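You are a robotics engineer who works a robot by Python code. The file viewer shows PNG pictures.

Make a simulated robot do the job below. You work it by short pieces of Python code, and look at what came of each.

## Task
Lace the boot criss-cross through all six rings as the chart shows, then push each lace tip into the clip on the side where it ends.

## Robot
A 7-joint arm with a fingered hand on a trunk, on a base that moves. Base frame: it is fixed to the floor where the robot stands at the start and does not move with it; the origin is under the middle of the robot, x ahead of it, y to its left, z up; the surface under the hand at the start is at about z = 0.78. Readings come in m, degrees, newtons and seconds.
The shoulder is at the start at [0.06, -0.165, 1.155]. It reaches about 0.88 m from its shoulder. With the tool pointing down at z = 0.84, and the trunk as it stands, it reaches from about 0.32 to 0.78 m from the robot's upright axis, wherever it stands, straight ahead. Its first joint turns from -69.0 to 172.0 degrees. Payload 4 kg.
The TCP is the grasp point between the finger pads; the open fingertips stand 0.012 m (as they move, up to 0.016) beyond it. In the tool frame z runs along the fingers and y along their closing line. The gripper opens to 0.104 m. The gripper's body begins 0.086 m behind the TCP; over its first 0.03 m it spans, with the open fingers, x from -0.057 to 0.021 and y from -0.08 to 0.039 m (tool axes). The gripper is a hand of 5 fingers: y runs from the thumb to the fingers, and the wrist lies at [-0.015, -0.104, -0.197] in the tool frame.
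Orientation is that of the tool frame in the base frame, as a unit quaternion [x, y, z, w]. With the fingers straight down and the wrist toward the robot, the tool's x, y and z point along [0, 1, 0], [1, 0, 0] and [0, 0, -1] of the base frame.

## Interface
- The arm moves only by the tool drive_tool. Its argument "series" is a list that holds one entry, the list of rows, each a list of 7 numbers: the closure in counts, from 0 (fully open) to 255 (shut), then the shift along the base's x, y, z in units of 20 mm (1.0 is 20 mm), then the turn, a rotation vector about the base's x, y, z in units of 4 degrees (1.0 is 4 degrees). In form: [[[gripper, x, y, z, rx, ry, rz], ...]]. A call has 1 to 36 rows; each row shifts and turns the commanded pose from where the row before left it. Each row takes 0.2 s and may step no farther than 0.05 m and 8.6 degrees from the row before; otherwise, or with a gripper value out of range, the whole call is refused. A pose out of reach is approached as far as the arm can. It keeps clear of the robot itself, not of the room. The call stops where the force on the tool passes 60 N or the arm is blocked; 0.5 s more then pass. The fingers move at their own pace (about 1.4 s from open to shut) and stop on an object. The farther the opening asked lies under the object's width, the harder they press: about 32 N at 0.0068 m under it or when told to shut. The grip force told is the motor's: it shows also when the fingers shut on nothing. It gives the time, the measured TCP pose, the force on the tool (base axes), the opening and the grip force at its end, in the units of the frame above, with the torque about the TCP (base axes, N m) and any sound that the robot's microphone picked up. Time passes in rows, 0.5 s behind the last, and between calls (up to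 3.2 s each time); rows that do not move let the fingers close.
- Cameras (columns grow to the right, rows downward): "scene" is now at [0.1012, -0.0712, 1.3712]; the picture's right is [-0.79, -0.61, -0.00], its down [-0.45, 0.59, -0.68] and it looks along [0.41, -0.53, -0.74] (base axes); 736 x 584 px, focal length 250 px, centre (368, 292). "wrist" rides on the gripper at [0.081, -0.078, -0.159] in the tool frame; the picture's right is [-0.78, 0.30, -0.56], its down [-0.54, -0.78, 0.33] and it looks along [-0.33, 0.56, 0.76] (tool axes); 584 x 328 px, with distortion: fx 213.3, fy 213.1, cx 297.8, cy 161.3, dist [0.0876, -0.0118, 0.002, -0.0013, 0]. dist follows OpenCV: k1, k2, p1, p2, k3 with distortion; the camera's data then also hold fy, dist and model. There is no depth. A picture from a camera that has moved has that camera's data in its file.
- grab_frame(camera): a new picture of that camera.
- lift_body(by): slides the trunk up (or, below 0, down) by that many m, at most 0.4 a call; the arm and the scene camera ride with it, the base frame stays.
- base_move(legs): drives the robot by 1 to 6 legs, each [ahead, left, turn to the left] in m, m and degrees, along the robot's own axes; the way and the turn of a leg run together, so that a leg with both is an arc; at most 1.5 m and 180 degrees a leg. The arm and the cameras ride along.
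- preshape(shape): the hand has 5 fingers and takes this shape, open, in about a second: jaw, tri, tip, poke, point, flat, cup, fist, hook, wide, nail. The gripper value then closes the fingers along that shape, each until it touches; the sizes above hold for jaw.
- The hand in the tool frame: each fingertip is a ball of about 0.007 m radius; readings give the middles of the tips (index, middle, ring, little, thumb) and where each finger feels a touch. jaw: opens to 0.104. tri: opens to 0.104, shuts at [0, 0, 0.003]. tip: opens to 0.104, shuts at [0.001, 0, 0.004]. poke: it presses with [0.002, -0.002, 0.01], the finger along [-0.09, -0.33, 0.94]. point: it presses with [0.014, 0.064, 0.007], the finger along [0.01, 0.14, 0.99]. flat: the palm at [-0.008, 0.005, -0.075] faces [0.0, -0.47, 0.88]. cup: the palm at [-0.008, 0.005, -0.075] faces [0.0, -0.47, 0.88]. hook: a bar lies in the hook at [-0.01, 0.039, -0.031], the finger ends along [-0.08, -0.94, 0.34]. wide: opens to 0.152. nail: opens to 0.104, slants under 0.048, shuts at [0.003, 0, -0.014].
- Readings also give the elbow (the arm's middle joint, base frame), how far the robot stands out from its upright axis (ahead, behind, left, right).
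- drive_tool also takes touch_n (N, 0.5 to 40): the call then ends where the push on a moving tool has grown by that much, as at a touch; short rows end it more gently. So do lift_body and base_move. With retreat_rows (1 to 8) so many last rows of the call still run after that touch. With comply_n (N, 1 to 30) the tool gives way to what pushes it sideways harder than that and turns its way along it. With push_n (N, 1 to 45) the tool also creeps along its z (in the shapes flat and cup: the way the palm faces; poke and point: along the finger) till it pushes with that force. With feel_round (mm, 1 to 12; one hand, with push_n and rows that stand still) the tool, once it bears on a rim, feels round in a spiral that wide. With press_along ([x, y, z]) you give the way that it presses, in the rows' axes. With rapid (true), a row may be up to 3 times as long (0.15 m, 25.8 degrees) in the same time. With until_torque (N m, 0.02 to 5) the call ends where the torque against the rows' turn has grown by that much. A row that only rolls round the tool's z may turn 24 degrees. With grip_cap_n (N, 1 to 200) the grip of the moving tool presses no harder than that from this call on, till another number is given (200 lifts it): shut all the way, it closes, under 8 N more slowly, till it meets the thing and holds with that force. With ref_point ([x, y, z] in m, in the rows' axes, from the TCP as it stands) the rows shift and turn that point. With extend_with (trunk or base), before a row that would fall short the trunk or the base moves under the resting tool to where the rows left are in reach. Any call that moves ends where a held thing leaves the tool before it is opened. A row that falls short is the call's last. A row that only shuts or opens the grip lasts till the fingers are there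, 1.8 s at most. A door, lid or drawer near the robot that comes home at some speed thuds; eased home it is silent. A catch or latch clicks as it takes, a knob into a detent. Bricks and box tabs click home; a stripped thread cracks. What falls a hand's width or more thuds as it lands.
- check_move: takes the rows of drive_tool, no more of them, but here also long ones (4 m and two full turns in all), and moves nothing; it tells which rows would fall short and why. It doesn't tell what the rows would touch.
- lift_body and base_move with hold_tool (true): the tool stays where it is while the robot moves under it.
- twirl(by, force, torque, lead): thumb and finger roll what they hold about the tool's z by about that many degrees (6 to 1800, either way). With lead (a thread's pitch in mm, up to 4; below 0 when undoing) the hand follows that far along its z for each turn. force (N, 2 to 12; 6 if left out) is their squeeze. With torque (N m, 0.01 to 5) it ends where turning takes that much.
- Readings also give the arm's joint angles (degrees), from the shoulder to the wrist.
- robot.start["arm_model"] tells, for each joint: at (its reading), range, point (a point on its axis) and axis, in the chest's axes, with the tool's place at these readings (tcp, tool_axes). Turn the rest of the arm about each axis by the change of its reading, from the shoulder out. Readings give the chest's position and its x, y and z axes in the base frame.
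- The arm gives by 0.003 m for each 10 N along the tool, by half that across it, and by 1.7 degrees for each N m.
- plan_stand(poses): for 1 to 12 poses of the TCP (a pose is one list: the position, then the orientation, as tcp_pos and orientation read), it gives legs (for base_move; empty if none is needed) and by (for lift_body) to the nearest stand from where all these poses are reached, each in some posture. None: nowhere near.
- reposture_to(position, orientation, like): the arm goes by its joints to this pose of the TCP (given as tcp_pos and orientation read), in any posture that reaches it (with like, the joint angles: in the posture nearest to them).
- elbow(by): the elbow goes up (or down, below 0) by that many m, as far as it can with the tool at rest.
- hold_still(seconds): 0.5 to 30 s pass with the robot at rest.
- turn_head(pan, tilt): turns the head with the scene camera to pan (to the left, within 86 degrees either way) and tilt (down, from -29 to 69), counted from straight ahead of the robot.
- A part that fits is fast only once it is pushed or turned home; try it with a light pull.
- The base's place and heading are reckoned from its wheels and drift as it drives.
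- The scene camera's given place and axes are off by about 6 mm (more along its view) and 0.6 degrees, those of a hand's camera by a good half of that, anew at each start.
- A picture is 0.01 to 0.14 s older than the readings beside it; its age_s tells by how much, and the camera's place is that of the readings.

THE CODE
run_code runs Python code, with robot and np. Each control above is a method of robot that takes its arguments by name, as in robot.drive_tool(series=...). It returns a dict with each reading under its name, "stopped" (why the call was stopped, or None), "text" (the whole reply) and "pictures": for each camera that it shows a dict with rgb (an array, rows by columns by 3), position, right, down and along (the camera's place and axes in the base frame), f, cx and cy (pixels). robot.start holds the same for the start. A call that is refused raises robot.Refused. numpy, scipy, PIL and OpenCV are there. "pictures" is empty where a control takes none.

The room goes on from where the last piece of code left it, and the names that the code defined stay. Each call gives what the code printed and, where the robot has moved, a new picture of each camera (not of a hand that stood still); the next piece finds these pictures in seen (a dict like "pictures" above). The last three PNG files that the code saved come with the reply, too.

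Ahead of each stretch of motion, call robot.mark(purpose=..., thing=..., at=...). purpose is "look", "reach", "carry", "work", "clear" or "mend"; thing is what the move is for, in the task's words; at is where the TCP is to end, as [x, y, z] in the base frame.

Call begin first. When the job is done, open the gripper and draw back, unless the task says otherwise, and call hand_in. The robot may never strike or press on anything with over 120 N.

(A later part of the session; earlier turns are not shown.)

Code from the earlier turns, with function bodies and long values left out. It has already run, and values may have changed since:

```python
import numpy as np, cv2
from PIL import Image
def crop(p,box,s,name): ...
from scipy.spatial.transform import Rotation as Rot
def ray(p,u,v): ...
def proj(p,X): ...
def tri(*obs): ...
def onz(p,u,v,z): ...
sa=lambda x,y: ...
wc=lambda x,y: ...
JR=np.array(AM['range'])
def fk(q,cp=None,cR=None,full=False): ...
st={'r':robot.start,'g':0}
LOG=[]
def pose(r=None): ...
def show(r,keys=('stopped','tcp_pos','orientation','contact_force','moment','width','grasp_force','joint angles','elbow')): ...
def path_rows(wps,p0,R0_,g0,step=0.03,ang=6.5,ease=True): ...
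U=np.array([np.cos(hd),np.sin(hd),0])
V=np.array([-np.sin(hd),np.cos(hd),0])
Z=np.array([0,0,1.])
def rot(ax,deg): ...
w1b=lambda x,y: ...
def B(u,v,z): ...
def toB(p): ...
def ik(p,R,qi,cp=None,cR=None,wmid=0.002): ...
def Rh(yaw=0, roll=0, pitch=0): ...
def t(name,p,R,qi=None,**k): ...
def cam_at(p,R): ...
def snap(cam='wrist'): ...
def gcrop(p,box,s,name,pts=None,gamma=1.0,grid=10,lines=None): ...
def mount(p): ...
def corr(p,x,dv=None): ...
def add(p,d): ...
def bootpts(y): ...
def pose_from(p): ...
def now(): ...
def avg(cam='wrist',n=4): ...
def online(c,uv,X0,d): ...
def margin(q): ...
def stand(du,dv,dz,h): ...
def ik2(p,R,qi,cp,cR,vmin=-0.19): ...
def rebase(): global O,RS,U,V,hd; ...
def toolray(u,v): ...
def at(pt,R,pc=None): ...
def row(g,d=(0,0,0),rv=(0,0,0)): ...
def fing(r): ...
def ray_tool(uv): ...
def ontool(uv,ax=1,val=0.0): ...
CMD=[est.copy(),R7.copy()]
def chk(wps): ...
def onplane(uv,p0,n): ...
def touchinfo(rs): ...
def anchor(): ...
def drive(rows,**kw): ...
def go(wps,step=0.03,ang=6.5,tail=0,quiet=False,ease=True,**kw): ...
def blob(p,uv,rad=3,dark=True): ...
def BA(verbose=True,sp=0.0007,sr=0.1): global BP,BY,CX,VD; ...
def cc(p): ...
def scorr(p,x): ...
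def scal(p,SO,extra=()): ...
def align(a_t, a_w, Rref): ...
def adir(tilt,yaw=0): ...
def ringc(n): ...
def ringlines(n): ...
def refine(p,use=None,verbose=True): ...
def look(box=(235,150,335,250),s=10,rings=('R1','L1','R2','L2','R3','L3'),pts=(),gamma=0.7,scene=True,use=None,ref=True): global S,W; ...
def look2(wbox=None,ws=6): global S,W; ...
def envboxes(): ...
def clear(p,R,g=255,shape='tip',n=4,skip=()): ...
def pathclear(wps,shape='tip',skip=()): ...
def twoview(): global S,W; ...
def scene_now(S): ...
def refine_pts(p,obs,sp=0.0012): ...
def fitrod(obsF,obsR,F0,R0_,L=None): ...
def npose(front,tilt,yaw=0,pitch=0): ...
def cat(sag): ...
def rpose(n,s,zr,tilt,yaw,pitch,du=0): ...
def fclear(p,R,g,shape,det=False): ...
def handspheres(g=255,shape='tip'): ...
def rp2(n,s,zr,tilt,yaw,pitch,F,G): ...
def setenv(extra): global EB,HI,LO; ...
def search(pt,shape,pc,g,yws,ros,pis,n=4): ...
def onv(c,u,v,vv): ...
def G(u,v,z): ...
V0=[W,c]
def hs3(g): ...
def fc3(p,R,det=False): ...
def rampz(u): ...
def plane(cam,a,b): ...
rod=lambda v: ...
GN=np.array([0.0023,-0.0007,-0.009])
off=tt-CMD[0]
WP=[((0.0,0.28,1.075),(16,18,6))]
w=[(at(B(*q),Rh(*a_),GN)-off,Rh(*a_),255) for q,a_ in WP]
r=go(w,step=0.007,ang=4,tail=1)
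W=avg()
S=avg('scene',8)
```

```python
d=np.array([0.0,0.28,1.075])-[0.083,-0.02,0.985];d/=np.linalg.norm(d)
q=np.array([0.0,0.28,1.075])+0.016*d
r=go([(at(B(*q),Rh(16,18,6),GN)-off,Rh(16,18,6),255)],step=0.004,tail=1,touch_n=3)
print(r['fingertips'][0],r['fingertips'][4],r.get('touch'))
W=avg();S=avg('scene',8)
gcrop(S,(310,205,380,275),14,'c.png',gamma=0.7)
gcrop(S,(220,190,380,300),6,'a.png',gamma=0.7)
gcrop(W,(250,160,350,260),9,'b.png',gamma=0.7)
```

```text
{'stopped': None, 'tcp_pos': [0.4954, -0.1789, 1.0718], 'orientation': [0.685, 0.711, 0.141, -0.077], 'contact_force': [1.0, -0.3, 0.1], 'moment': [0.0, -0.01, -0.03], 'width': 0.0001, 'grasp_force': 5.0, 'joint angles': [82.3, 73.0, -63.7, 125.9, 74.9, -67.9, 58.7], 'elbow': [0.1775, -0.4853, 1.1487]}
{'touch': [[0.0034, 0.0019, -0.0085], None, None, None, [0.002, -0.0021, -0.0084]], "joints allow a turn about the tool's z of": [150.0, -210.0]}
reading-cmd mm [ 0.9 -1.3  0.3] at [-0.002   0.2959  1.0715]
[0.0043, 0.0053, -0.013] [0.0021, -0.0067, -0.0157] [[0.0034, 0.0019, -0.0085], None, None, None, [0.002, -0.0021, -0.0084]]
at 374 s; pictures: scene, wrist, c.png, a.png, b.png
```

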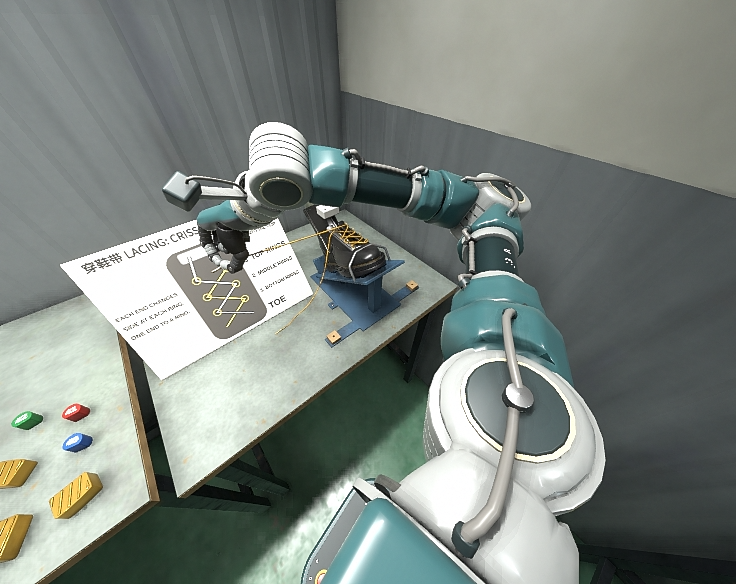

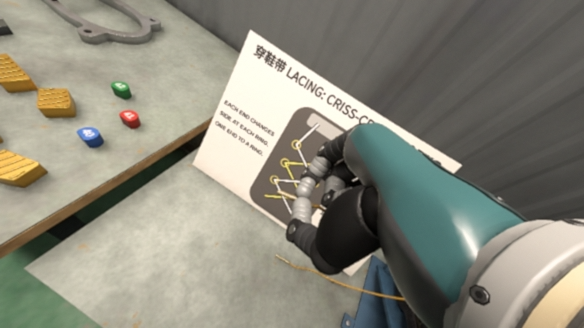

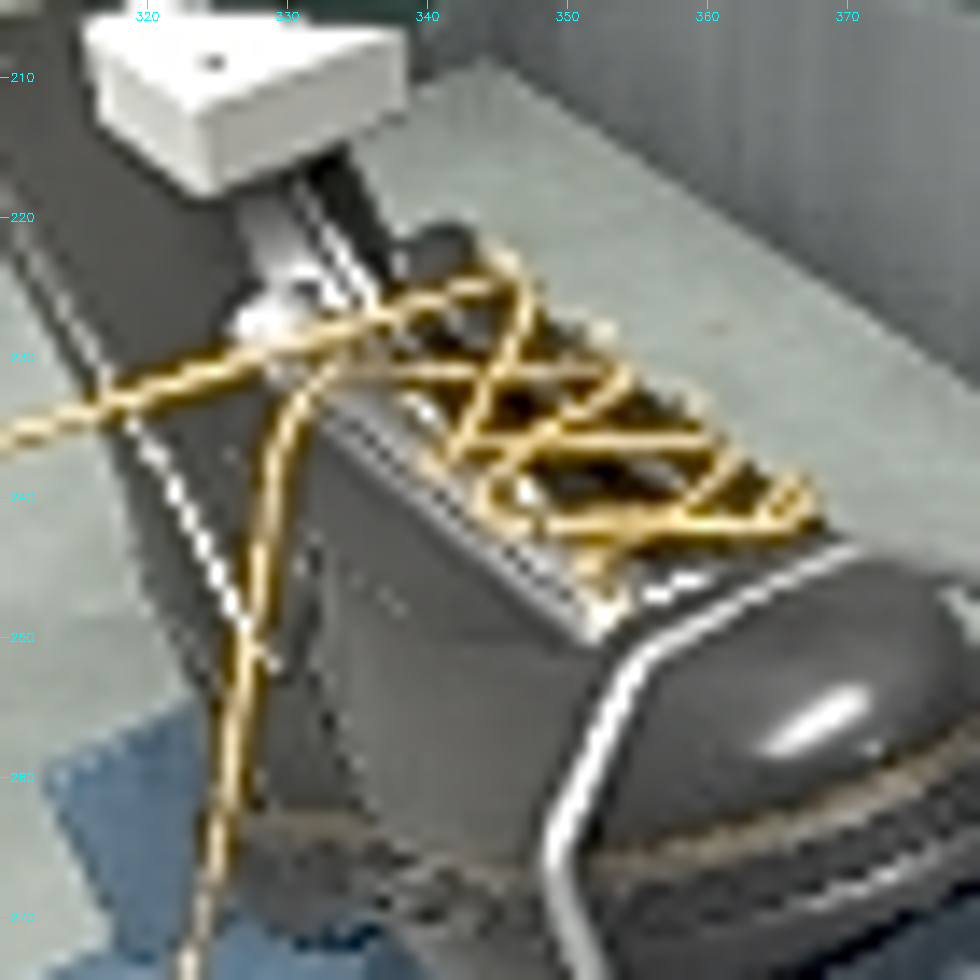

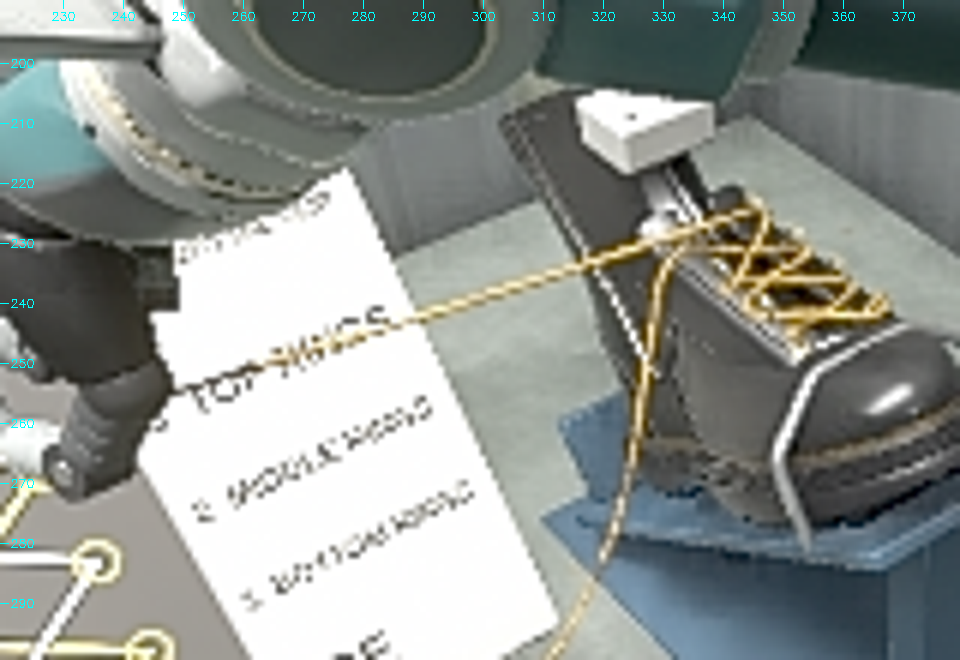

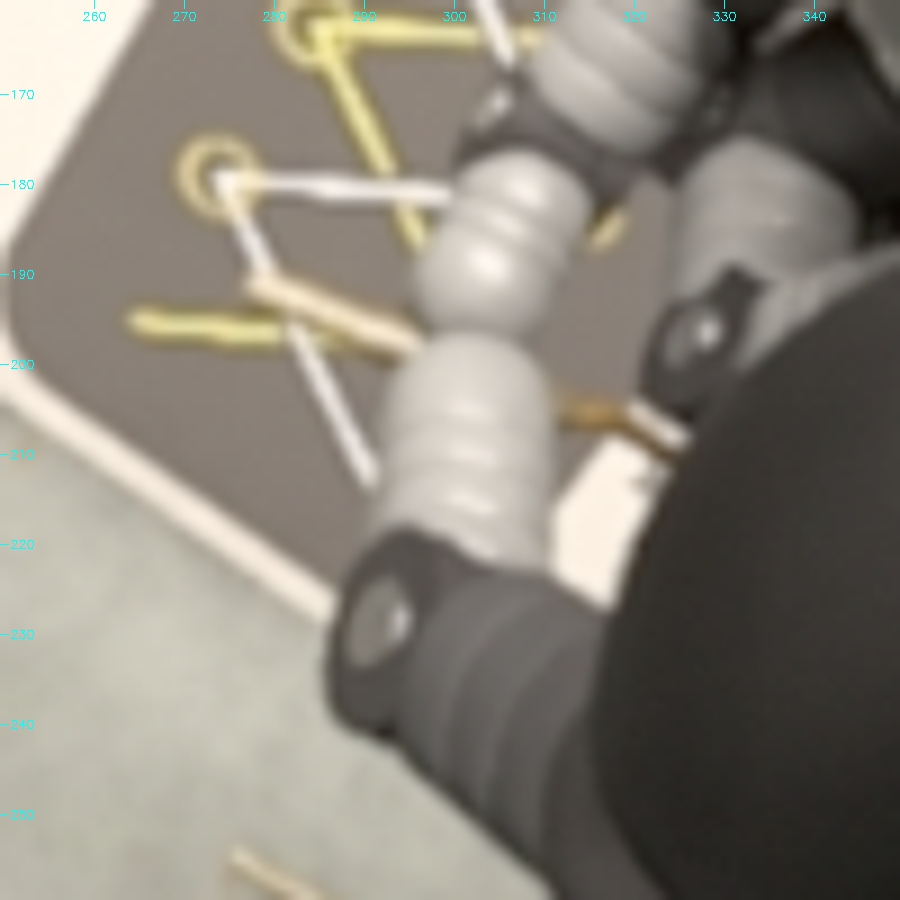

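```python
def Rv(al,tilt=0,lean=0):
    a=np.radians(al);z=np.cos(a)*U+np.sin(a)*V;x=-Z;y=np.cross(z,x)
    R=np.array([x,y,z]).T
    return R@Rot.from_euler('y',-tilt,degrees=True).as_matrix()@Rot.from_euler('z',lean,degrees=True).as_matrix()
print(Rv(-90,90).round(2),Rh(0,0,0).round(2),Rv(-90).round(2),Rh(0,-90,0).round(2))
q0=np.array(st['r']['joint angles']);print(JR,q0)
setenv([])
for hole in ('clipR','clipL'):
  for al in (-110,-100,-90,-80,-70,-60,0,10,20,30,45,60):
    R=Rv(al);p=at(BP[hole]+0.013*Z,R,GN)
    best=None
    for qi in (q0,np.array([78,95,-80,100,120,-40,20.]),np.array([78,95,-80,100,0,-40,20.]),np.array([70,60,-40,90,150,0,0.])):
        q,e,ea,pts=ik(p,R,qi)
        if best is None or e+ea/100<best[1]+best[2]/100-1e-4: best=(q,e,ea)
    print(hole,al,best[0].round(0),round(best[1],4),round(best[2],1),fclear(p,R,255,'nail',True)[:3])
```

```text
[[-0.22  0.98 -0.  ]
 [-0.98 -0.22 -0.  ]
 [-0.    0.    1.  ]] [[ 0.22  0.98  0.  ]
 [ 0.98 -0.22  0.  ]
 [ 0.    0.   -1.  ]] [[ 0.    0.98 -0.22]
 [ 0.   -0.22 -0.98]
 [-1.    0.    0.  ]] [[-0.    0.98 -0.22]
 [ 0.   -0.22 -0.98]
 [-1.   -0.   -0.  ]]
[[ -66.  170.]
 [ -23.  147.]
 [-147.  147.]
 [   2.  144.]
 [-164.  164.]
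 [-115.  115.]
 [-172.  172.]] [ 82.3  73.  -63.7 125.9  74.9 -67.9  58.7]
clipR -110 [-35. 119. -49.  72.  50. -85.  78.] 0.0 0.0 [(-11.2, 'MCP', 'shaft2'), (-11.0, 'idxP', 'shaft2'), (-10.0, 'idxPIP', 'shaft2')]
clipR -100 [-29. 117. -47.  84.  37. -82.  87.] 0.0 0.0 [(-10.0, 'idxPIP', 'shaft2'), (-9.1, 'idxP', 'shaft2'), (-2.9, 'MCP', 'shaft2')]
clipR -90 [-25. 115. -45.  93.  23. -81.  95.] 0.0 0.0 [(-7.0, 'idxPIP', 'shaft2'), (-1.5, 'idxP', 'shaft2'), (3.5, 'idx3', 'shaft2')]
clipR -80 [-21. 111. -45. 101.   8. -81. 102.] 0.0 0.0 [(-2.0, 'idxPIP', 'shaft2'), (3.4, 'idxPIP', 'clip'), (3.8, 'idx3', 'clip')]
clipR -70 [-18. 106. -44. 108.  -8. -83. 106.] 0.0 0.0 [(2.8, 'idxPIP', 'clip'), (3.8, 'idx3', 'clip'), (4.1, 'idxPIP', 'shaft2')]
clipR -60 [-13.  92. -41. 113. -28. -86. 100.] 0.0 0.0 [(-14.0, 'cam', 'plate'), (3.1, 'idxPIP', 'clip'), (3.8, 'idx3', 'clip')]
clipR 0 [ 27.  53. -67. 100.  36.  36. -37.] 0.0 0.0 [(2.8, 'cam', 'plate'), (5.0, 'idxDIP', 'clip'), (5.5, 'thumb', 'clip')]
clipR 10 [ 27.  49. -64.  92.  14.  41. -19.] 0.0 0.0 [(5.5, 'thumb', 'clip'), (5.8, 'idx2', 'clip'), (5.9, 'idxDIP', 'clip')]
clipR 20 [ 27.  40. -54.  81. -11.  48.   0.] 0.0 0.0 [(5.5, 'thumb', 'clip'), (6.1, 'idx2', 'clip'), (6.5, 'idx', 'clip')]
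clipR 30 [ 49.  27. -57.  70. -41.  60.  19.] 0.0 0.0 [(5.5, 'thumb', 'clip'), (6.5, 'idx', 'clip'), (6.5, 'idx2', 'clip')]
clipR 45 [ 81.  16. -76.  46. -56.  87.  26.] 0.0 0.0 [(5.5, 'thumb', 'clip'), (6.5, 'idx', 'clip'), (7.1, 'idx2', 'clip')]
clipR 60 [105.   1. -86.  11. -71. 115.  22.] 0.0104 3.0 [(5.5, 'thumb', 'clip'), (6.5, 'idx', 'clip'), (7.0, 'th2', 'clip')]
clipL -110 [-35. 121. -48.  72.  52. -87.  78.] 0.0 0.0 [(-10.0, 'idxPIP', 'shaft2'), (-1.0, 'idx3', 'shaft2'), (0.2, 'idxP', 'shaft2')]
clipL -100 [-29. 120. -45.  84.  39. -84.  87.] 0.0 0.0 [(-10.0, 'idxPIP', 'shaft2'), (0.8, 'idx3', 'shaft2'), (4.1, 'idx3', 'clip')]
clipL -90 [-25. 117. -43.  93.  25. -83.  94.] 0.0 0.0 [(-4.6, 'idxPIP', 'shaft2'), (3.5, 'idx3', 'shaft2'), (4.8, 'idxDIP', 'clip')]
clipL -80 [-22. 114. -43. 102.  11. -82. 101.] 0.0 0.0 [(3.3, 'idxPIP', 'shaft2'), (5.1, 'idxDIP', 'clip'), (5.6, 'thumb', 'clip')]
clipL -70 [-19. 109. -43. 109.  -4. -84. 106.] 0.0 0.0 [(5.7, 'thumb', 'clip'), (5.8, 'idx2', 'clip'), (6.0, 'idxDIP', 'clip')]
clipL -60 [-15. 100. -41. 114. -22. -87. 105.] 0.0 0.0 [(5.7, 'thumb', 'clip'), (5.9, 'idx2', 'clip'), (6.5, 'idx', 'clip')]
clipL 0 [ 27.  52. -64. 104.  40.  33. -43.] 0.0 0.0 [(-24.2, 'cam', 'plate'), (-6.2, 'cam', 'toe'), (5.5, 'thumb', 'clip')]
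clipL 10 [ 27.  49. -62.  96.  17.  37. -23.] 0.0 0.0 [(2.8, 'cam', 'plate'), (3.3, 'thIP', 'clip'), (4.8, 'th3', 'clip')]
clipL 20 [ 27.  41. -54.  87.  -8.  44.  -3.] 0.0 0.0 [(2.8, 'thIP', 'clip'), (4.8, 'th3', 'clip'), (5.5, 'thumb', 'clip')]
clipL 30 [ 45.  28. -56.  76. -39.  55.  18.] 0.0 0.0 [(2.8, 'thIP', 'clip'), (4.8, 'th3', 'clip'), (5.5, 'thumb', 'clip')]
clipL 45 [ 75.  18. -73.  55. -54.  80.  26.] 0.0 0.0 [(2.8, 'thIP', 'clip'), (4.8, 'th3', 'clip'), (5.5, 'thumb', 'clip')]
clipL 60 [105.  -1. -87.  12. -70. 114.  22.] 0.002 0.6 [(2.8, 'thIP', 'clip'), (4.8, 'th3', 'clip'), (5.5, 'thumb', 'clip')]
at 374 s; pictures: none, as the robot has not moved
```

```python
def Rf(al,tilt=0):
    # tip (tool x) leans 'tilt' from straight down, the fingers that much below the level, pointing to azimuth al
    return Rv(al,-tilt)
print((Rf(-90,90)-Rh(0,0,0)).round(3))
WP=[((0.015,0.205,1.18),Rh(16,15,4)),((0.045,0.075,1.26),Rh(16,0,0)),((0.07,-0.06,1.275),Rh(16,-12,0)),((0.09,-0.145,1.19),Rf(-74,65)),((0.10,-0.135,1.11),Rf(-74,48)),((0.118,-0.065,1.085),Rf(-73,25)),((0.1248,-0.0135,1.065),Rf(-72,0))]
w=[(at(B(*q),R_,GN),R_,255) for q,R_ in WP]
q=q0.copy()
for (g_,R_),(p,_,_) in zip(WP,w):
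    q,e,ea,pts=ik(p,R_,q);print(np.linalg.norm(np.array(g_)-[0.083,-0.02,0.988]).round(3),q.round(0),round(e,4),round(ea,1),'elbow',np.array(pts[3]).round(2),toB(pts[3]).round(2),'wrist',toB(pts[5]).round(2),fclear(p,R_,255,'nail',True)[:2])
rows=path_rows(w,CMD[0],CMD[1],255,0.04,7,False);print(len(rows))
r_=robot.check_move(series=[rows[:36]]);print(r_['text'])
```

```text
[[-0.  0. -0.]
 [ 0.  0. -0.]
 [-0.  0.  0.]]
0.304 [ 27.  73. -16. 107.  88. -62.  53.] 0.0 0.0 elbow [ 0.11 -0.43  1.36] [-0.32 -0.04  1.36] wrist [-0.05  0.13  1.37] [(220.4, 'rPIP', 'card'), (222.1, 'idxPIP', 'card')]
0.291 [ 28.  85. -28.  83.  98. -77.  26.] 0.0 0.0 elbow [ 0.11 -0.39  1.41] [-0.33  0.01  1.41] wrist [-0.02  0.05  1.46] [(244.3, 'nail', 'clip'), (246.3, 'nail', 'clip')]
0.29 [ 24.  84. -35.  66.  96. -78.   6.] 0.0 0.0 elbow [ 0.12 -0.39  1.4 ] [-0.32  0.01  1.4 ] wrist [-0.01 -0.04  1.47] [(180.8, 'wrist', 'wall'), (191.4, 'flange', 'wall')]
0.238 [ 24.  76. -41.  73.  80. -61.   6.] 0.0 0.0 elbow [ 0.12 -0.43  1.37] [-0.31 -0.03  1.37] wrist [ 0.   -0.08  1.38] [(125.2, 'lDIP', 'wall'), (127.0, 'lPIP', 'wall')]
0.169 [ 20.  81. -51.  93.  45. -41.  41.] 0.0 0.0 elbow [ 0.14 -0.41  1.38] [-0.3  -0.01  1.38] wrist [-0.   -0.03  1.26] [(109.7, 'idxPIP', 'shaft2'), (113.8, 'idx3', 'shaft2')]
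0.113 [  6.  89. -44. 106.   3. -59.  84.] 0.0 0.0 elbow [ 0.21 -0.37  1.38] [-0.24  0.05  1.38] wrist [-0.    0.09  1.17] [(48.3, 'idxPIP', 'shaft2'), (49.1, 'idx3', 'shaft2')]
0.088 [-15. 107. -45. 108.  -5. -81. 103.] 0.0 0.0 elbow [ 0.31 -0.28  1.35] [-0.16  0.16  1.35] wrist [-0.    0.16  1.07] [(17.5, 'idxPIP', 'shaft2'), (20.3, 'cam', 'plate')]
24
every row is in reach
fingertips at the last pose, as now bent (base frame): [[0.557, -0.503, 1.063], [0.544, -0.46, 1.075], [0.541, -0.453, 1.092], [0.539, -0.447, 1.103], [0.543, -0.502, 1.064]]
at 374 s; pictures: scene, wrist
```

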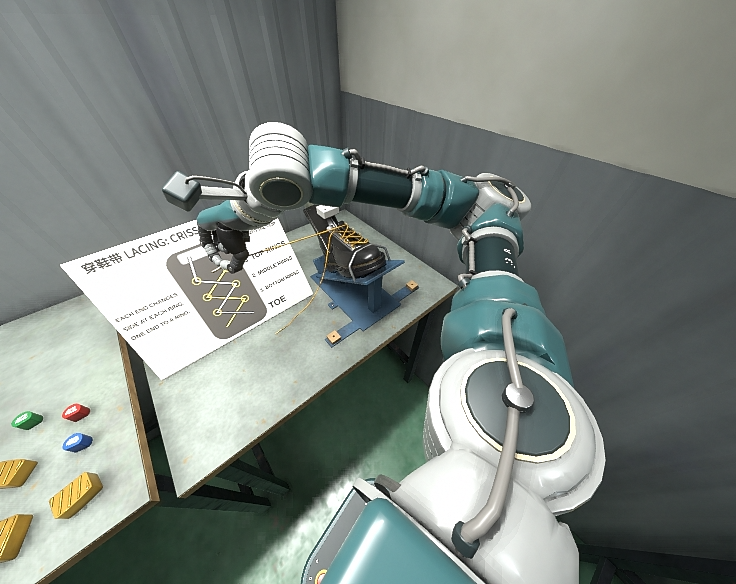

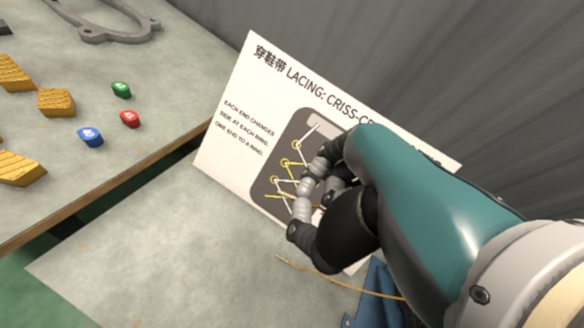

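```python
robot.mark(purpose='carry',thing='right lace tip to the clip',at=list(map(float,w[-1][0])))
r=go(w[:4],step=0.028,ang=5,tail=1)
print(r['fingertips'][0],r['fingertips'][4],r.get('touch'))
W=avg();S=avg('scene',8)
c=cc(W)
Image.fromarray(W['rgb']).resize((1168,656),Image.BICUBIC).save('b.png')
gcrop(S,(300,110,420,290),6,'c.png',gamma=0.7)
```

```text
{'stopped': None, 'tcp_pos': [0.4896, -0.6326, 1.1845], 'orientation': [0.671, 0.708, -0.151, 0.158], 'contact_force': [0.4, -0.5, -0.9], 'moment': [-0.05, 0.01, 0.02], 'width': 0.0001, 'grasp_force': 4.7, 'joint angles': [99.9, 80.1, -60.5, 73.2, 67.4, -85.3, -25.6], 'elbow': [0.1317, -0.4972, 1.1786]}
{'touch': [[0.0034, 0.0017, -0.0077], None, None, None, [0.0022, -0.0017, -0.0078]], "joints allow a turn about the tool's z of": [110.0, -60.0]}
reading-cmd mm [0.8 1.2 1.7] at [ 0.0923 -0.1505  1.1828]
[0.0039, 0.0062, -0.0119] [0.0027, -0.0065, -0.0158] [[0.0034, 0.0017, -0.0077], None, None, None, [0.0022, -0.0017, -0.0078]]
at 379 s; pictures: scene, wrist, b.png, c.png
```

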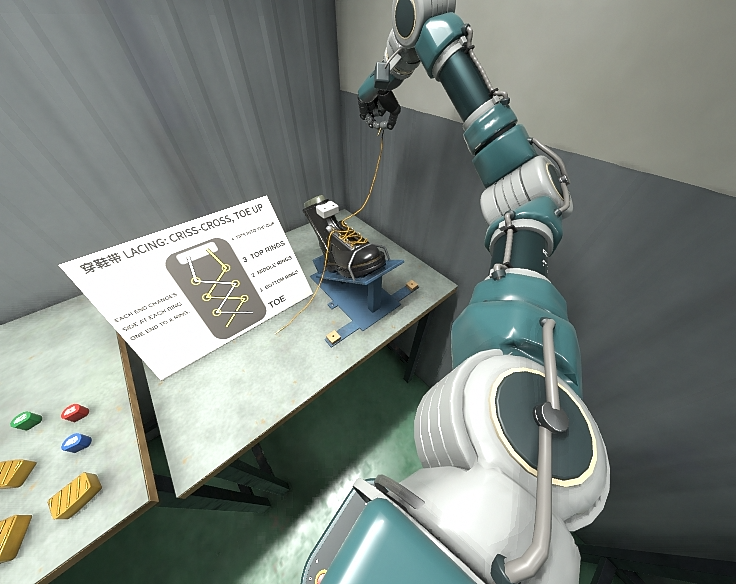

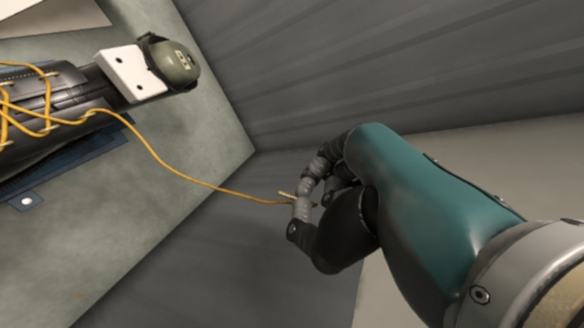

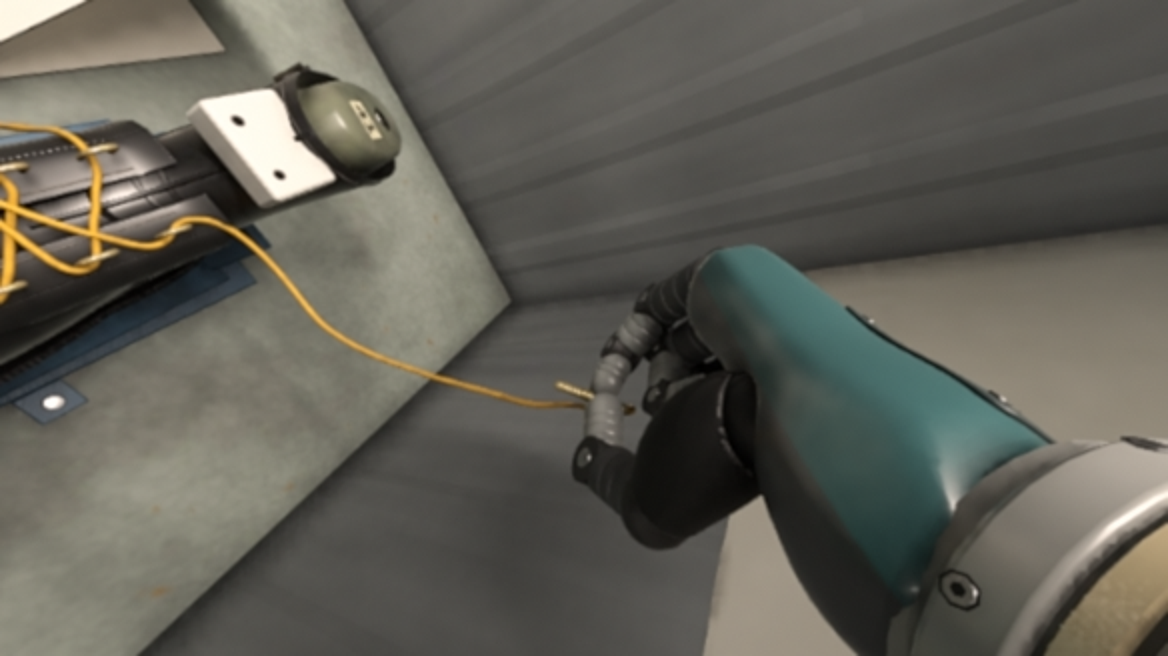

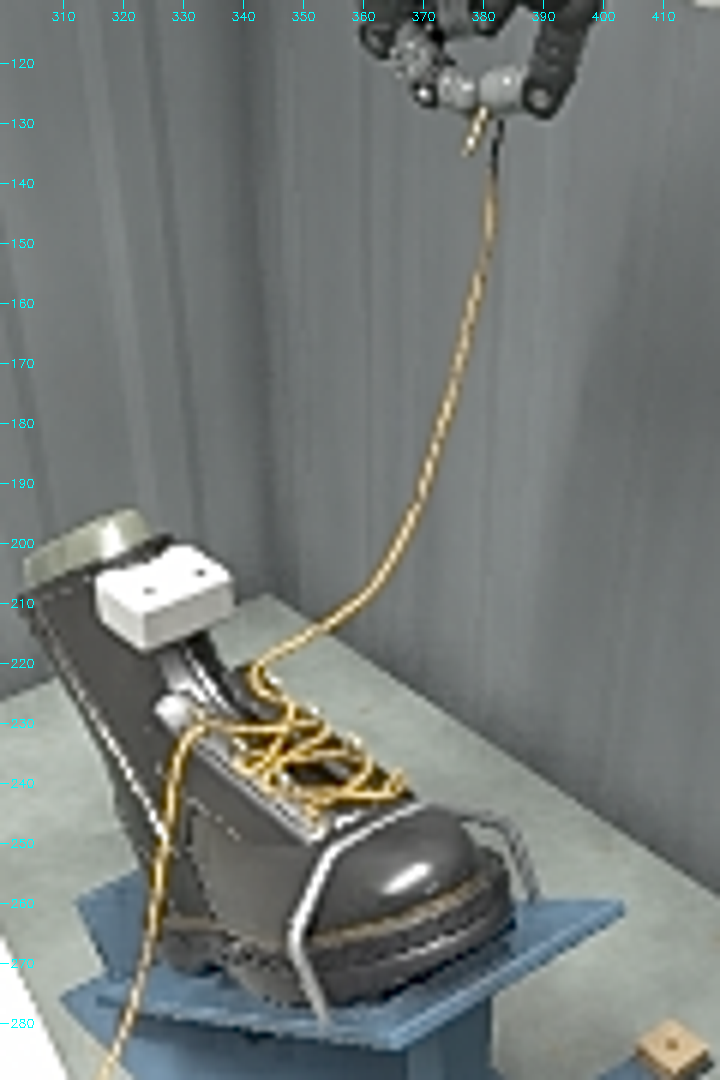

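```python
V3=[W,refine(W)];c=V3[1];tt,RR=c['tool']
gcrop(W,(0,20,210,170),6,'a.png',gamma=0.7,grid=10,pts=proj(c,np.array([BP['clipL'],BP['clipR']])))
gcrop(W,(268,180,322,216),18,'b.png',gamma=0.7,grid=5)
S=avg('scene',12);cs=scene_now(S)
gcrop(S,(366,116,394,144),34,'c.png',gamma=0.8,grid=5,pts=proj(cs,np.array([tt+RR@GN,tt+RR@(GN+[0.021,0,0])])))
print(RR.T@(cs['position']-tt))
print(BP.keys())
```

```text
view shift uvz mm [ 0.4  1.  -1.3] holes 2
scene shift [-0.0046 -0.4338]
[ 0.4418 -0.3537 -0.4095]
dict_keys(['eyeL', 'clipL', 'L1n', 'L1f', 'L1t', 'L2n', 'L2f', 'L2t', 'L3n', 'L3f', 'L3t', 'eyeR', 'clipR', 'R1n', 'R1f', 'R1t', 'R2n', 'R2f', 'R2t', 'R3n', 'R3f', 'R3t', 'aL_top', 'aR_top', 'bL_fl', 'bL_fr', 'bL_h', 'bL_nl', 'bL_nr', 'bR_fl', 'bR_fr', 'bR_h', 'bR_nl', 'bR_nr'])
at 379 s; pictures: a.png, b.png, c.png
```

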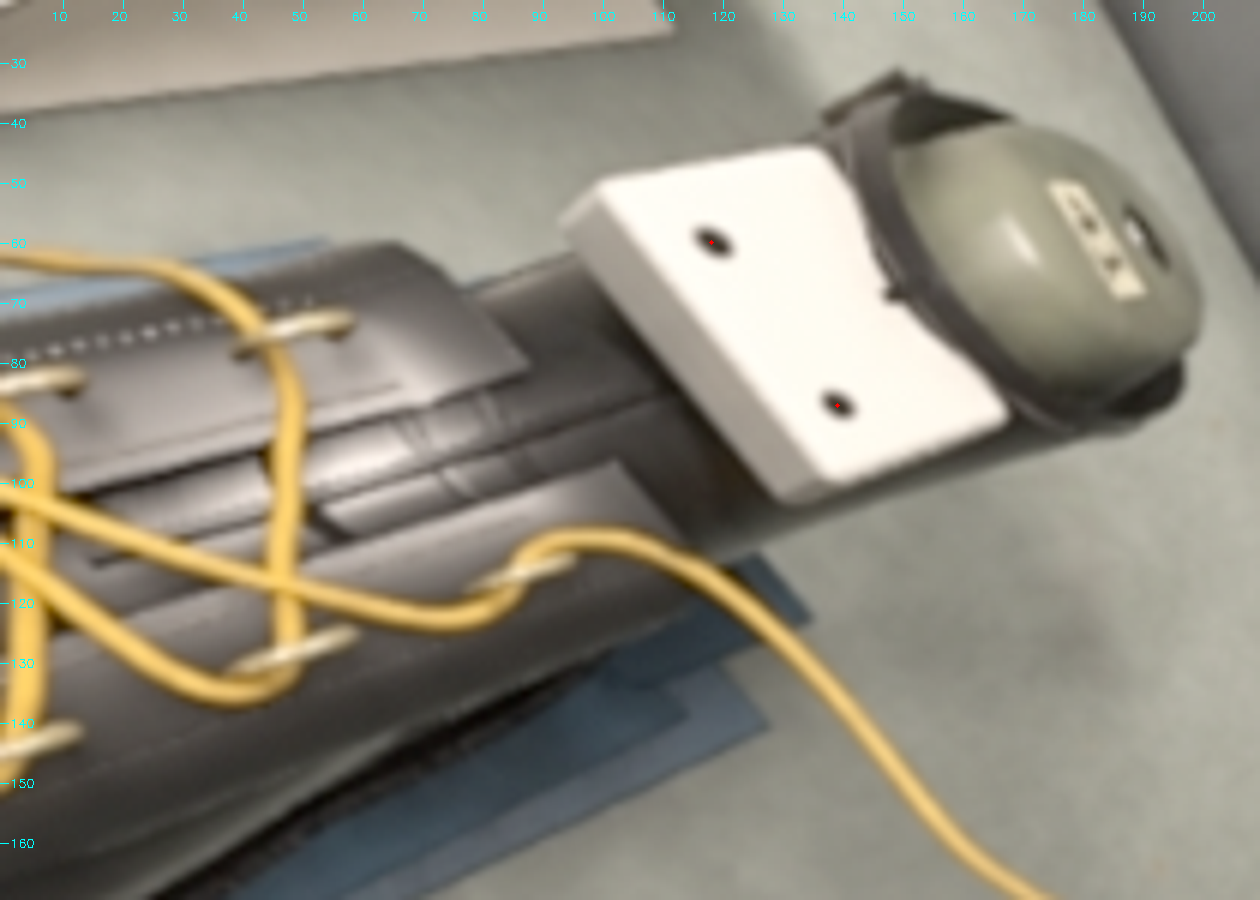

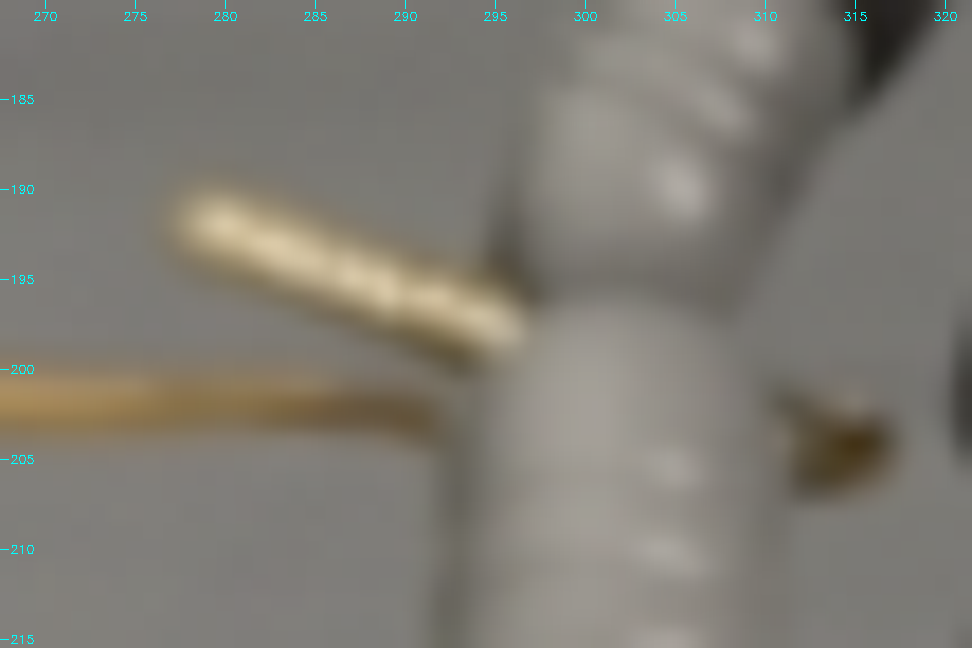

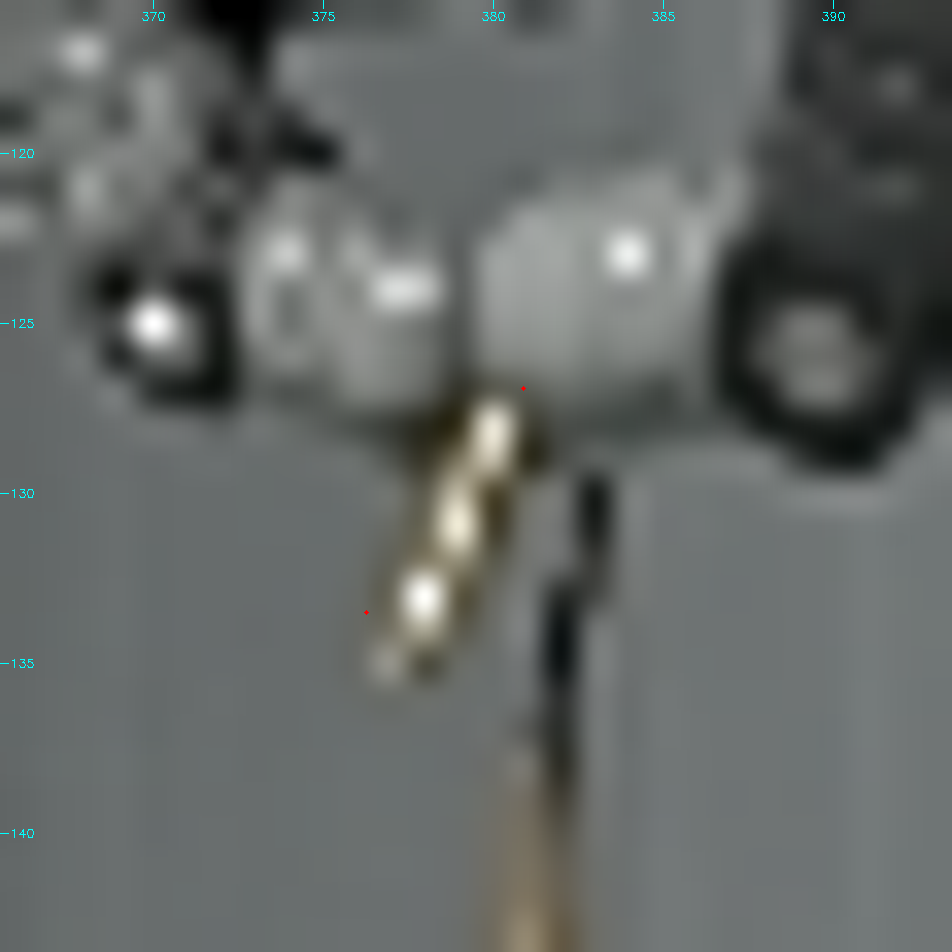

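```python
tc=np.array([l['touch'][0] for l in LOG[-5:] if l.get('touch')]);th=np.array([l['touch'][4] for l in LOG[-5:] if l.get('touch')]);print(tc.mean(0),th.mean(0))
o1,n1=plane(c,(277.3,191.2),(295,197.6));o2,n2=plane(cs,(380.2,127.8),(377.2,135.3))
d=np.cross(n1,n2);d=RR.T@d/np.linalg.norm(d);print('dir',d*np.sign(d[0]),np.degrees(np.arccos(abs(n1@n2))))
for zt in (-0.009,-0.0075,-0.006,-0.0045,-0.003):
    F=ontool((277.3,191.2),2,zt);print(F,proj(cs,tt+RR@F))
for zt in (-0.0095,-0.0085):
    G_=ontool((301,199.8),2,zt);print('G',G_,proj(cs,tt+RR@G_))
print(ontool((313,204.3),2,-0.010))
for k in ['aL_top', 'aR_top', 'bL_fl', 'bL_fr', 'bL_h', 'bL_nl', 'bL_nr', 'bR_fl', 'bR_fr', 'bR_h', 'bR_nl', 'bR_nr','clipL','clipR']: print(k,toB(BP[k]))
```

```text
[ 0.0033  0.0018 -0.0089] [ 0.0025 -0.0022 -0.0082]
dir [ 0.975  -0.1136  0.191 ] 9.517105700526454
[ 0.0242 -0.0039 -0.009 ] [[377.2496 134.0477]]
[ 0.0237 -0.0032 -0.0075] [[377.2441 134.407 ]]
[ 0.0231 -0.0025 -0.006 ] [[377.2385 134.7642]]
[ 0.0225 -0.0018 -0.0045] [[377.233  135.1193]]
[ 0.0219 -0.001  -0.003 ] [[377.2276 135.4722]]
G [ 0.0014  0.0003 -0.0095] [[380.6679 126.3634]]
G [ 0.0009  0.0008 -0.0085] [[380.68   126.5661]]
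[-0.011   0.0024 -0.01  ]
aL_top [-0.075   0.1495  0.8188]
aR_top [-0.073 -0.149  0.818]
bL_fl [-0.06    0.1627  0.7983]
bL_fr [-0.06    0.1359  0.7976]
bL_h [-0.0743  0.1492  0.7994]
bL_nl [-0.087   0.1631  0.7977]
bL_nr [-0.0884  0.135   0.7979]
bR_fl [-0.0609 -0.1348  0.7981]
bR_fr [-0.0599 -0.1631  0.7974]
bR_h [-0.075  -0.1491  0.7987]
bR_nl [-0.0882 -0.1348  0.7975]
bR_nr [-0.0885 -0.1631  0.798 ]
clipL [0.1248 0.0135 1.0267]
clipR [ 0.1248 -0.0135  1.0267]
at 379 s; pictures: none, as the robot has not moved
```

```python
GN=np.array([0.0025,0.0002,-0.0088]);FN=np.array([0.0228,-0.0021,-0.0052])
def Rr(al,tilt=0):
    a=np.radians(al);h=np.cos(a)*U+np.sin(a)*V
    return align(FN-GN,-np.cos(np.radians(tilt))*Z-np.sin(np.radians(tilt))*h,Rf(al,tilt+10))
WP=[((0.10,-0.135,1.11),Rf(-74,48)),((0.116,-0.075,1.085),Rf(-74,40)),((0.1248,-0.028,1.072),Rr(-74,22))]
w=[(at(B(*q),R_,GN),R_,255) for q,R_ in WP]
pf=at(BP['clipR']+0.004*Z,Rr(-74,0),FN)
print(chk(w+[(pf,Rr(-74,0),255),(pf-0.016*Z,Rr(-74,0),255)]))
print(pathclear(w+[(pf,Rr(-74,0),255)],'nail'),fclear(pf-0.016*Z,Rr(-74,0),255,'nail',True))
r=go(w,step=0.02,ang=4,tail=1)
print(r['fingertips'][0],r['fingertips'][4],r.get('touch'))
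W=avg();S=avg('scene',8)
c=refine(W);V4=[W,c]
gcrop(W,(150,100,350,260),5,'b.png',gamma=0.8,pts=proj(c,np.array([BP['clipL'],BP['clipR']])))
gcrop(S,(290,160,410,290),8,'c.png',gamma=0.7)
```

```text
every row is in reach

[(13.5, 'idxPIP', 'shaft2', 18, 19), (18.0, 'idxPIP', 'shaft2', 17, 19), (22.8, 'idxPIP', 'shaft2', 16, 19)] [(1.8, 'thumb', 'clip'), (3.1, 'nail', 'clip'), (3.5, 'idxPIP', 'shaft2'), (3.6, 'nail', 'clip')]
{'stopped': None, 'tcp_pos': [0.5466, -0.5321, 1.0687], 'orientation': [0.63, 0.605, -0.307, 0.377], 'contact_force': [-0.7, -1.0, 0.5], 'moment': [-0.01, 0.05, 0.01], 'width': 0.0001, 'grasp_force': 4.9, 'joint angles': [78.2, 80.7, -73.9, 108.1, 22.5, -75.8, 14.3], 'elbow': [0.1307, -0.4973, 1.1513]}
{'touch': [[0.0021, 0.0019, -0.008], None, None, None, [0.001, -0.0014, -0.0084]], "joints allow a turn about the tool's z of": [80.0, -190.0]}
reading-cmd mm [-0.9 -1.9 -0.7] at [ 0.1269 -0.0365  1.0694]
[0.0039, 0.0062, -0.0119] [0.0027, -0.0065, -0.0158] [[0.0021, 0.0019, -0.008], None, None, None, [0.001, -0.0014, -0.0084]]
view shift uvz mm [-1.8  1.2 -1.7] holes 0
at 383 s; pictures: scene, wrist, b.png, c.png
```

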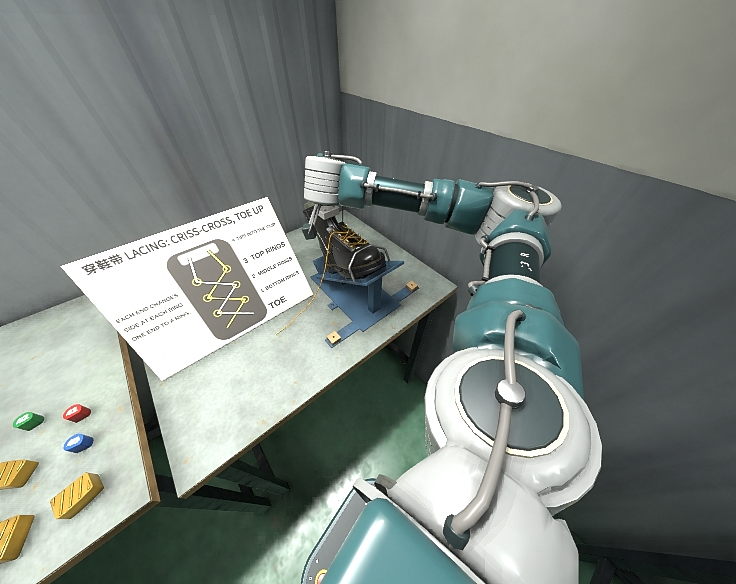

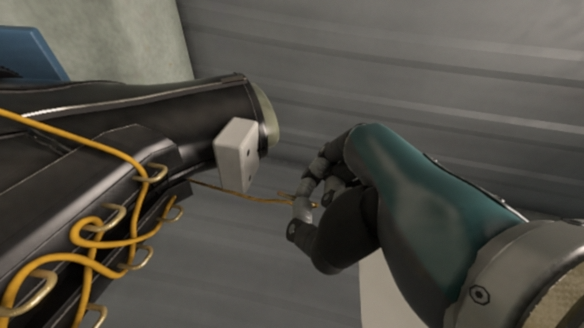

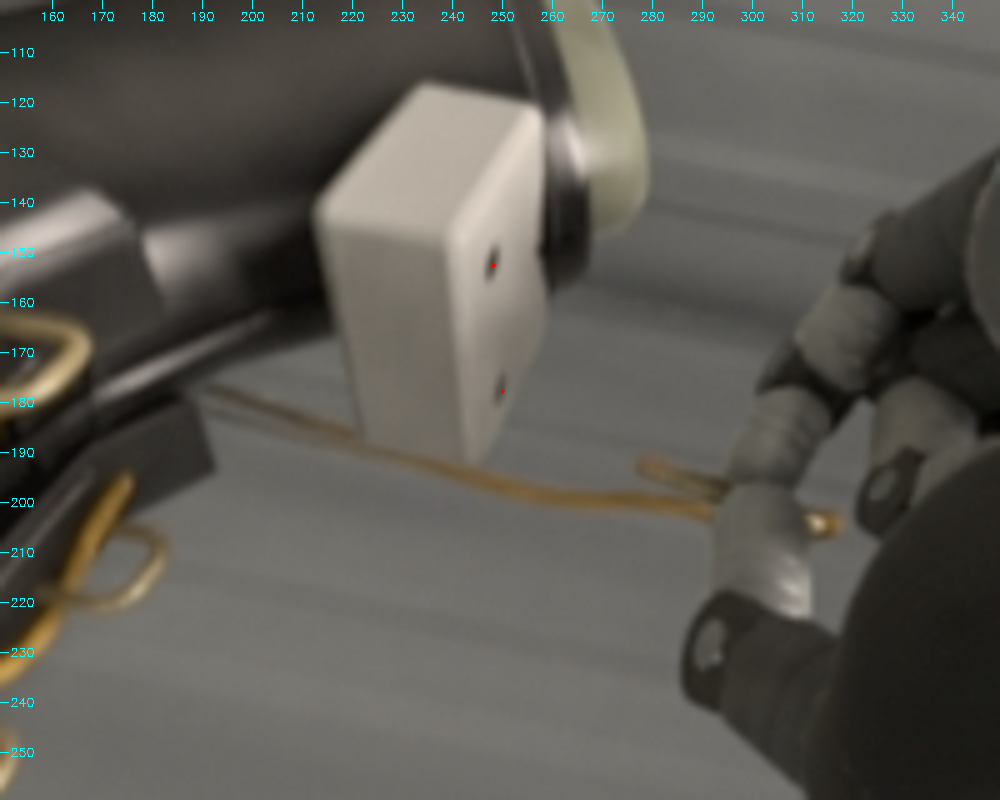

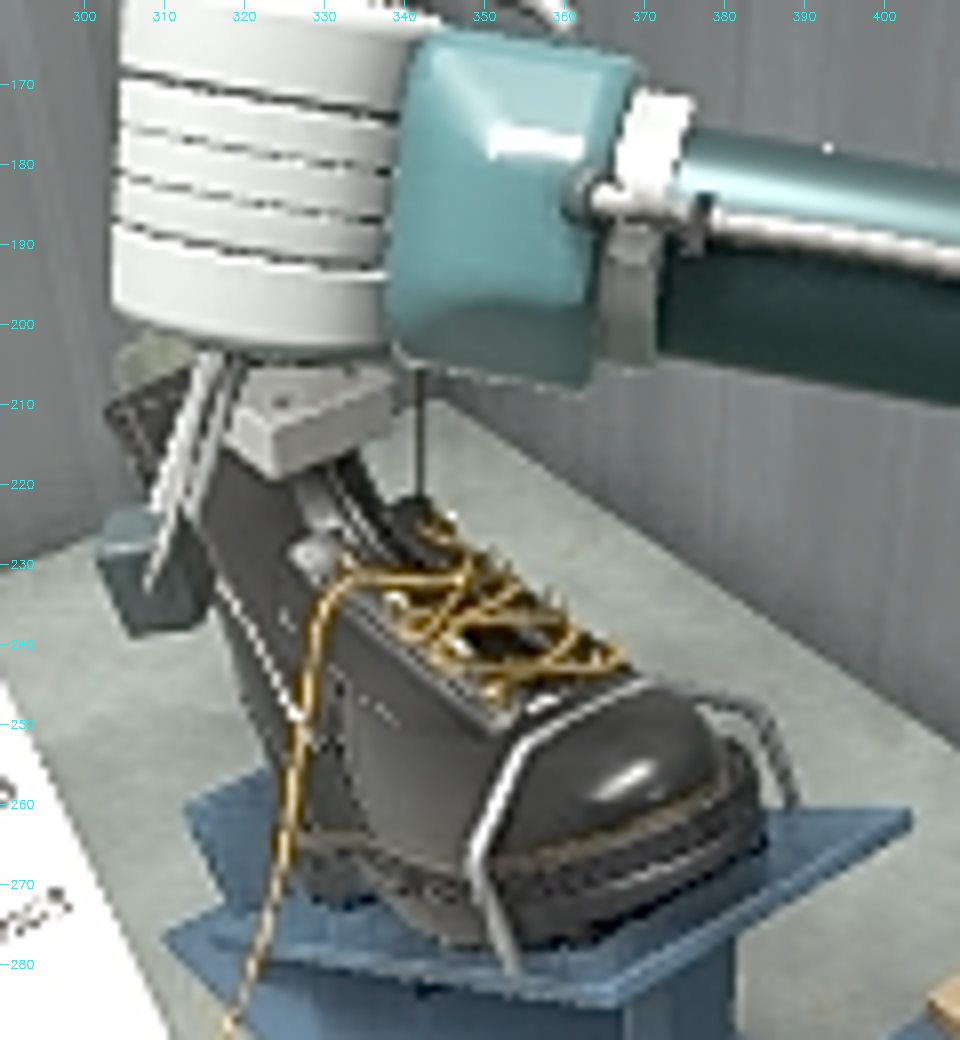

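```python
from scipy.ndimage import map_coordinates
from scipy.optimize import least_squares
CB=np.array([0.1165,-0.0245,0.0245,1.006,1.0265,0.0015]) # u0,vR,vL,z0,z1,r
def sil_ids(cam,cb):
    o=toB(cam['position']);u0,vR,vL,z0,z1,r_=cb
    face={'u0':o[0]<u0,'vR':o[1]<vR,'vL':o[1]>vL,'z0':o[2]<z0,'z1':o[2]>z1}
    ids=[]
    for a,b in [('u0','vR'),('u0','vL'),('u0','z0'),('u0','z1'),('vR','z0'),('vR','z1'),('vL','z0'),('vL','z1')]:
        if face[a]!=face[b]: ids+=[(a,b,f) for f in np.linspace(0.12,0.88,12)]
    return ids
def sil_pts(cam,cb,ids):
    o=toB(cam['position']);u0,vR,vL,z0,z1,r_=cb
    val={'u0':(0,u0+r_,-1),'vR':(1,vR+r_,-1),'vL':(1,vL-r_,1),'z0':(2,z0+r_,-1),'z1':(2,z1-r_,1)}
    rng=[(u0+r_,0.146),(vR+r_,vL-r_),(z0+r_,z1-r_)];P=[];N=[]
    for a,b,f in ids:
        q=np.zeros(3);out=np.zeros(3)
        for k in (a,b): q[val[k][0]]=val[k][1];out[val[k][0]]=val[k][2]
        ax=3-val[a][0]-val[b][0];q[ax]=rng[ax][0]+f*(rng[ax][1]-rng[ax][0])
        n=np.cross(np.eye(3)[ax],q-o);n/=np.linalg.norm(n);n*=np.sign(n@out)
        P.append(B(*(q+r_*n)));N.append(B(*(q+(r_+0.001)*n)))
    return np.array(P),np.array(N)
def sil_meas(p,cam,cb,span=3):
    ids=sil_ids(cam,cb);P,N=sil_pts(cam,cb,ids);uv=proj(cam,P);un=proj(cam,N)-uv
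    g=p['rgb'].astype(float).mean(2);out=[]
    # image normals from neighbours along the edge
    for i,(a,b,f) in enumerate(ids):
        j=i+1 if i%12<11 else i-1;t_=uv[j]-uv[i];n=np.array([-t_[1],t_[0]]);n/=np.linalg.norm(n);n*=np.sign(n@un[i])
        s=np.arange(-span-1.5,span+1.6,0.25);xy=uv[i]+s[:,None]*n
        if xy.min()<1 or xy[:,0].max()>582 or xy[:,1].max()>326: continue
        pr=map_coordinates(g,[xy[:,1],xy[:,0]],order=3);d=-(pr[4:]-pr[:-4]);sm=s[2:-2];k=d.argmax()
        if k<4 or k>len(d)-5 or d[k]<7: continue
        ww=np.clip(d[k-4:k+5]-0.3*d[k],0,None);s0=(ww*sm[k-4:k+5]).sum()/ww.sum()
        out.append((ids[i],uv[i]+s0*n,n,d[k]))
    return out
def holes_in(p,cam):
    a=p['rgb'].astype(float).mean(2);res=[]
    for k in ('clipL','clipR'):
        uv=proj(cam,BP[k])[0];x0,y0=np.round(uv).astype(int);pa=a[y0-5:y0+6,x0-4:x0+5]
        if pa.size<99: continue
        bg=np.median(pa);d=np.clip(bg-pa-0.35*(bg-pa.min()),0,None)
        if bg-pa.min()<18: continue
        yy,xx=np.mgrid[y0-5:y0+6,x0-4:x0+5];b=np.array([(d*xx).sum(),(d*yy).sum()])/d.sum()
        if np.linalg.norm(b-uv)<2: res.append((k,b))
    return res
def shifted(cam,x):
    c2=dict(cam);dv=x[:3]*0.001@np.array([U,V,Z]);c2['position']=cam['position']+dv;c2['tool']=(cam['tool'][0]+dv,cam['tool'][1]);return c2
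views=[V0,V3,V4]
M=[(sil_meas(p,cm,CB),holes_in(p,cm)) for p,cm in views]
print([(len(a),[(k,b.round(2)) for k,b in h]) for a,h in M])
def res(x):
    cb=CB+x[:6]*0.001;out=[x[:6]/np.array([3,3,3,3,0.5,0.5])]
    for i,((p,cm),(ms,hs)) in enumerate(zip(views,M)):
        xi=x[6+3*i:9+3*i];c2=shifted(cm,xi);out.append(xi/0.7)
        uv=proj(c2,sil_pts(c2,cb,[m[0] for m in ms])[0]);out.append([((a-m[1])@m[2])/0.6 for a,m in zip(uv,ms)])
        for k,b in hs: out.append((proj(c2,BP[k])[0]-b)/0.15)
    return np.concatenate(out)
s=least_squares(res,np.zeros(6+3*len(views)),loss='soft_l1');print(s.x.round(2),np.abs(res(s.x)).mean())
CB2=CB+s.x[:6]*0.001;print(CB2)
c2=shifted(V4[1],s.x[-3:]);ms=M[-1][0]
gcrop(V4[0],(200,105,300,205),10,'a.png',gamma=0.8,grid=10,pts=np.array([m[1] for m in ms]+[b for k,b in M[-1][1]]),lines=[proj(c2,sil_pts(c2,CB2,sil_ids(c2,CB2)[i:i+12])[0]) for i in range(0,len(sil_ids(c2,CB2)),12)])
```

```text
[(57, [('clipL', array([287.14, 110.67])), ('clipR', array([316.1 , 127.55]))]), (48, [('clipL', array([118.52,  59.99])), ('clipR', array([139.23,  87.07]))]), (44, [('clipL', array([247.96, 152.34])), ('clipR', array([249.67, 177.45]))])]
[-0.45  0.53  0.34 -0.6  -0.29 -0.13 -0.22  0.07  0.12 -0.33  0.22  0.45  0.11 -0.33  0.13] 0.5506663582303735
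[ 0.1161 -0.024   0.0248  1.0054  1.0262  0.0014]
at 383 s; pictures: a.png
```

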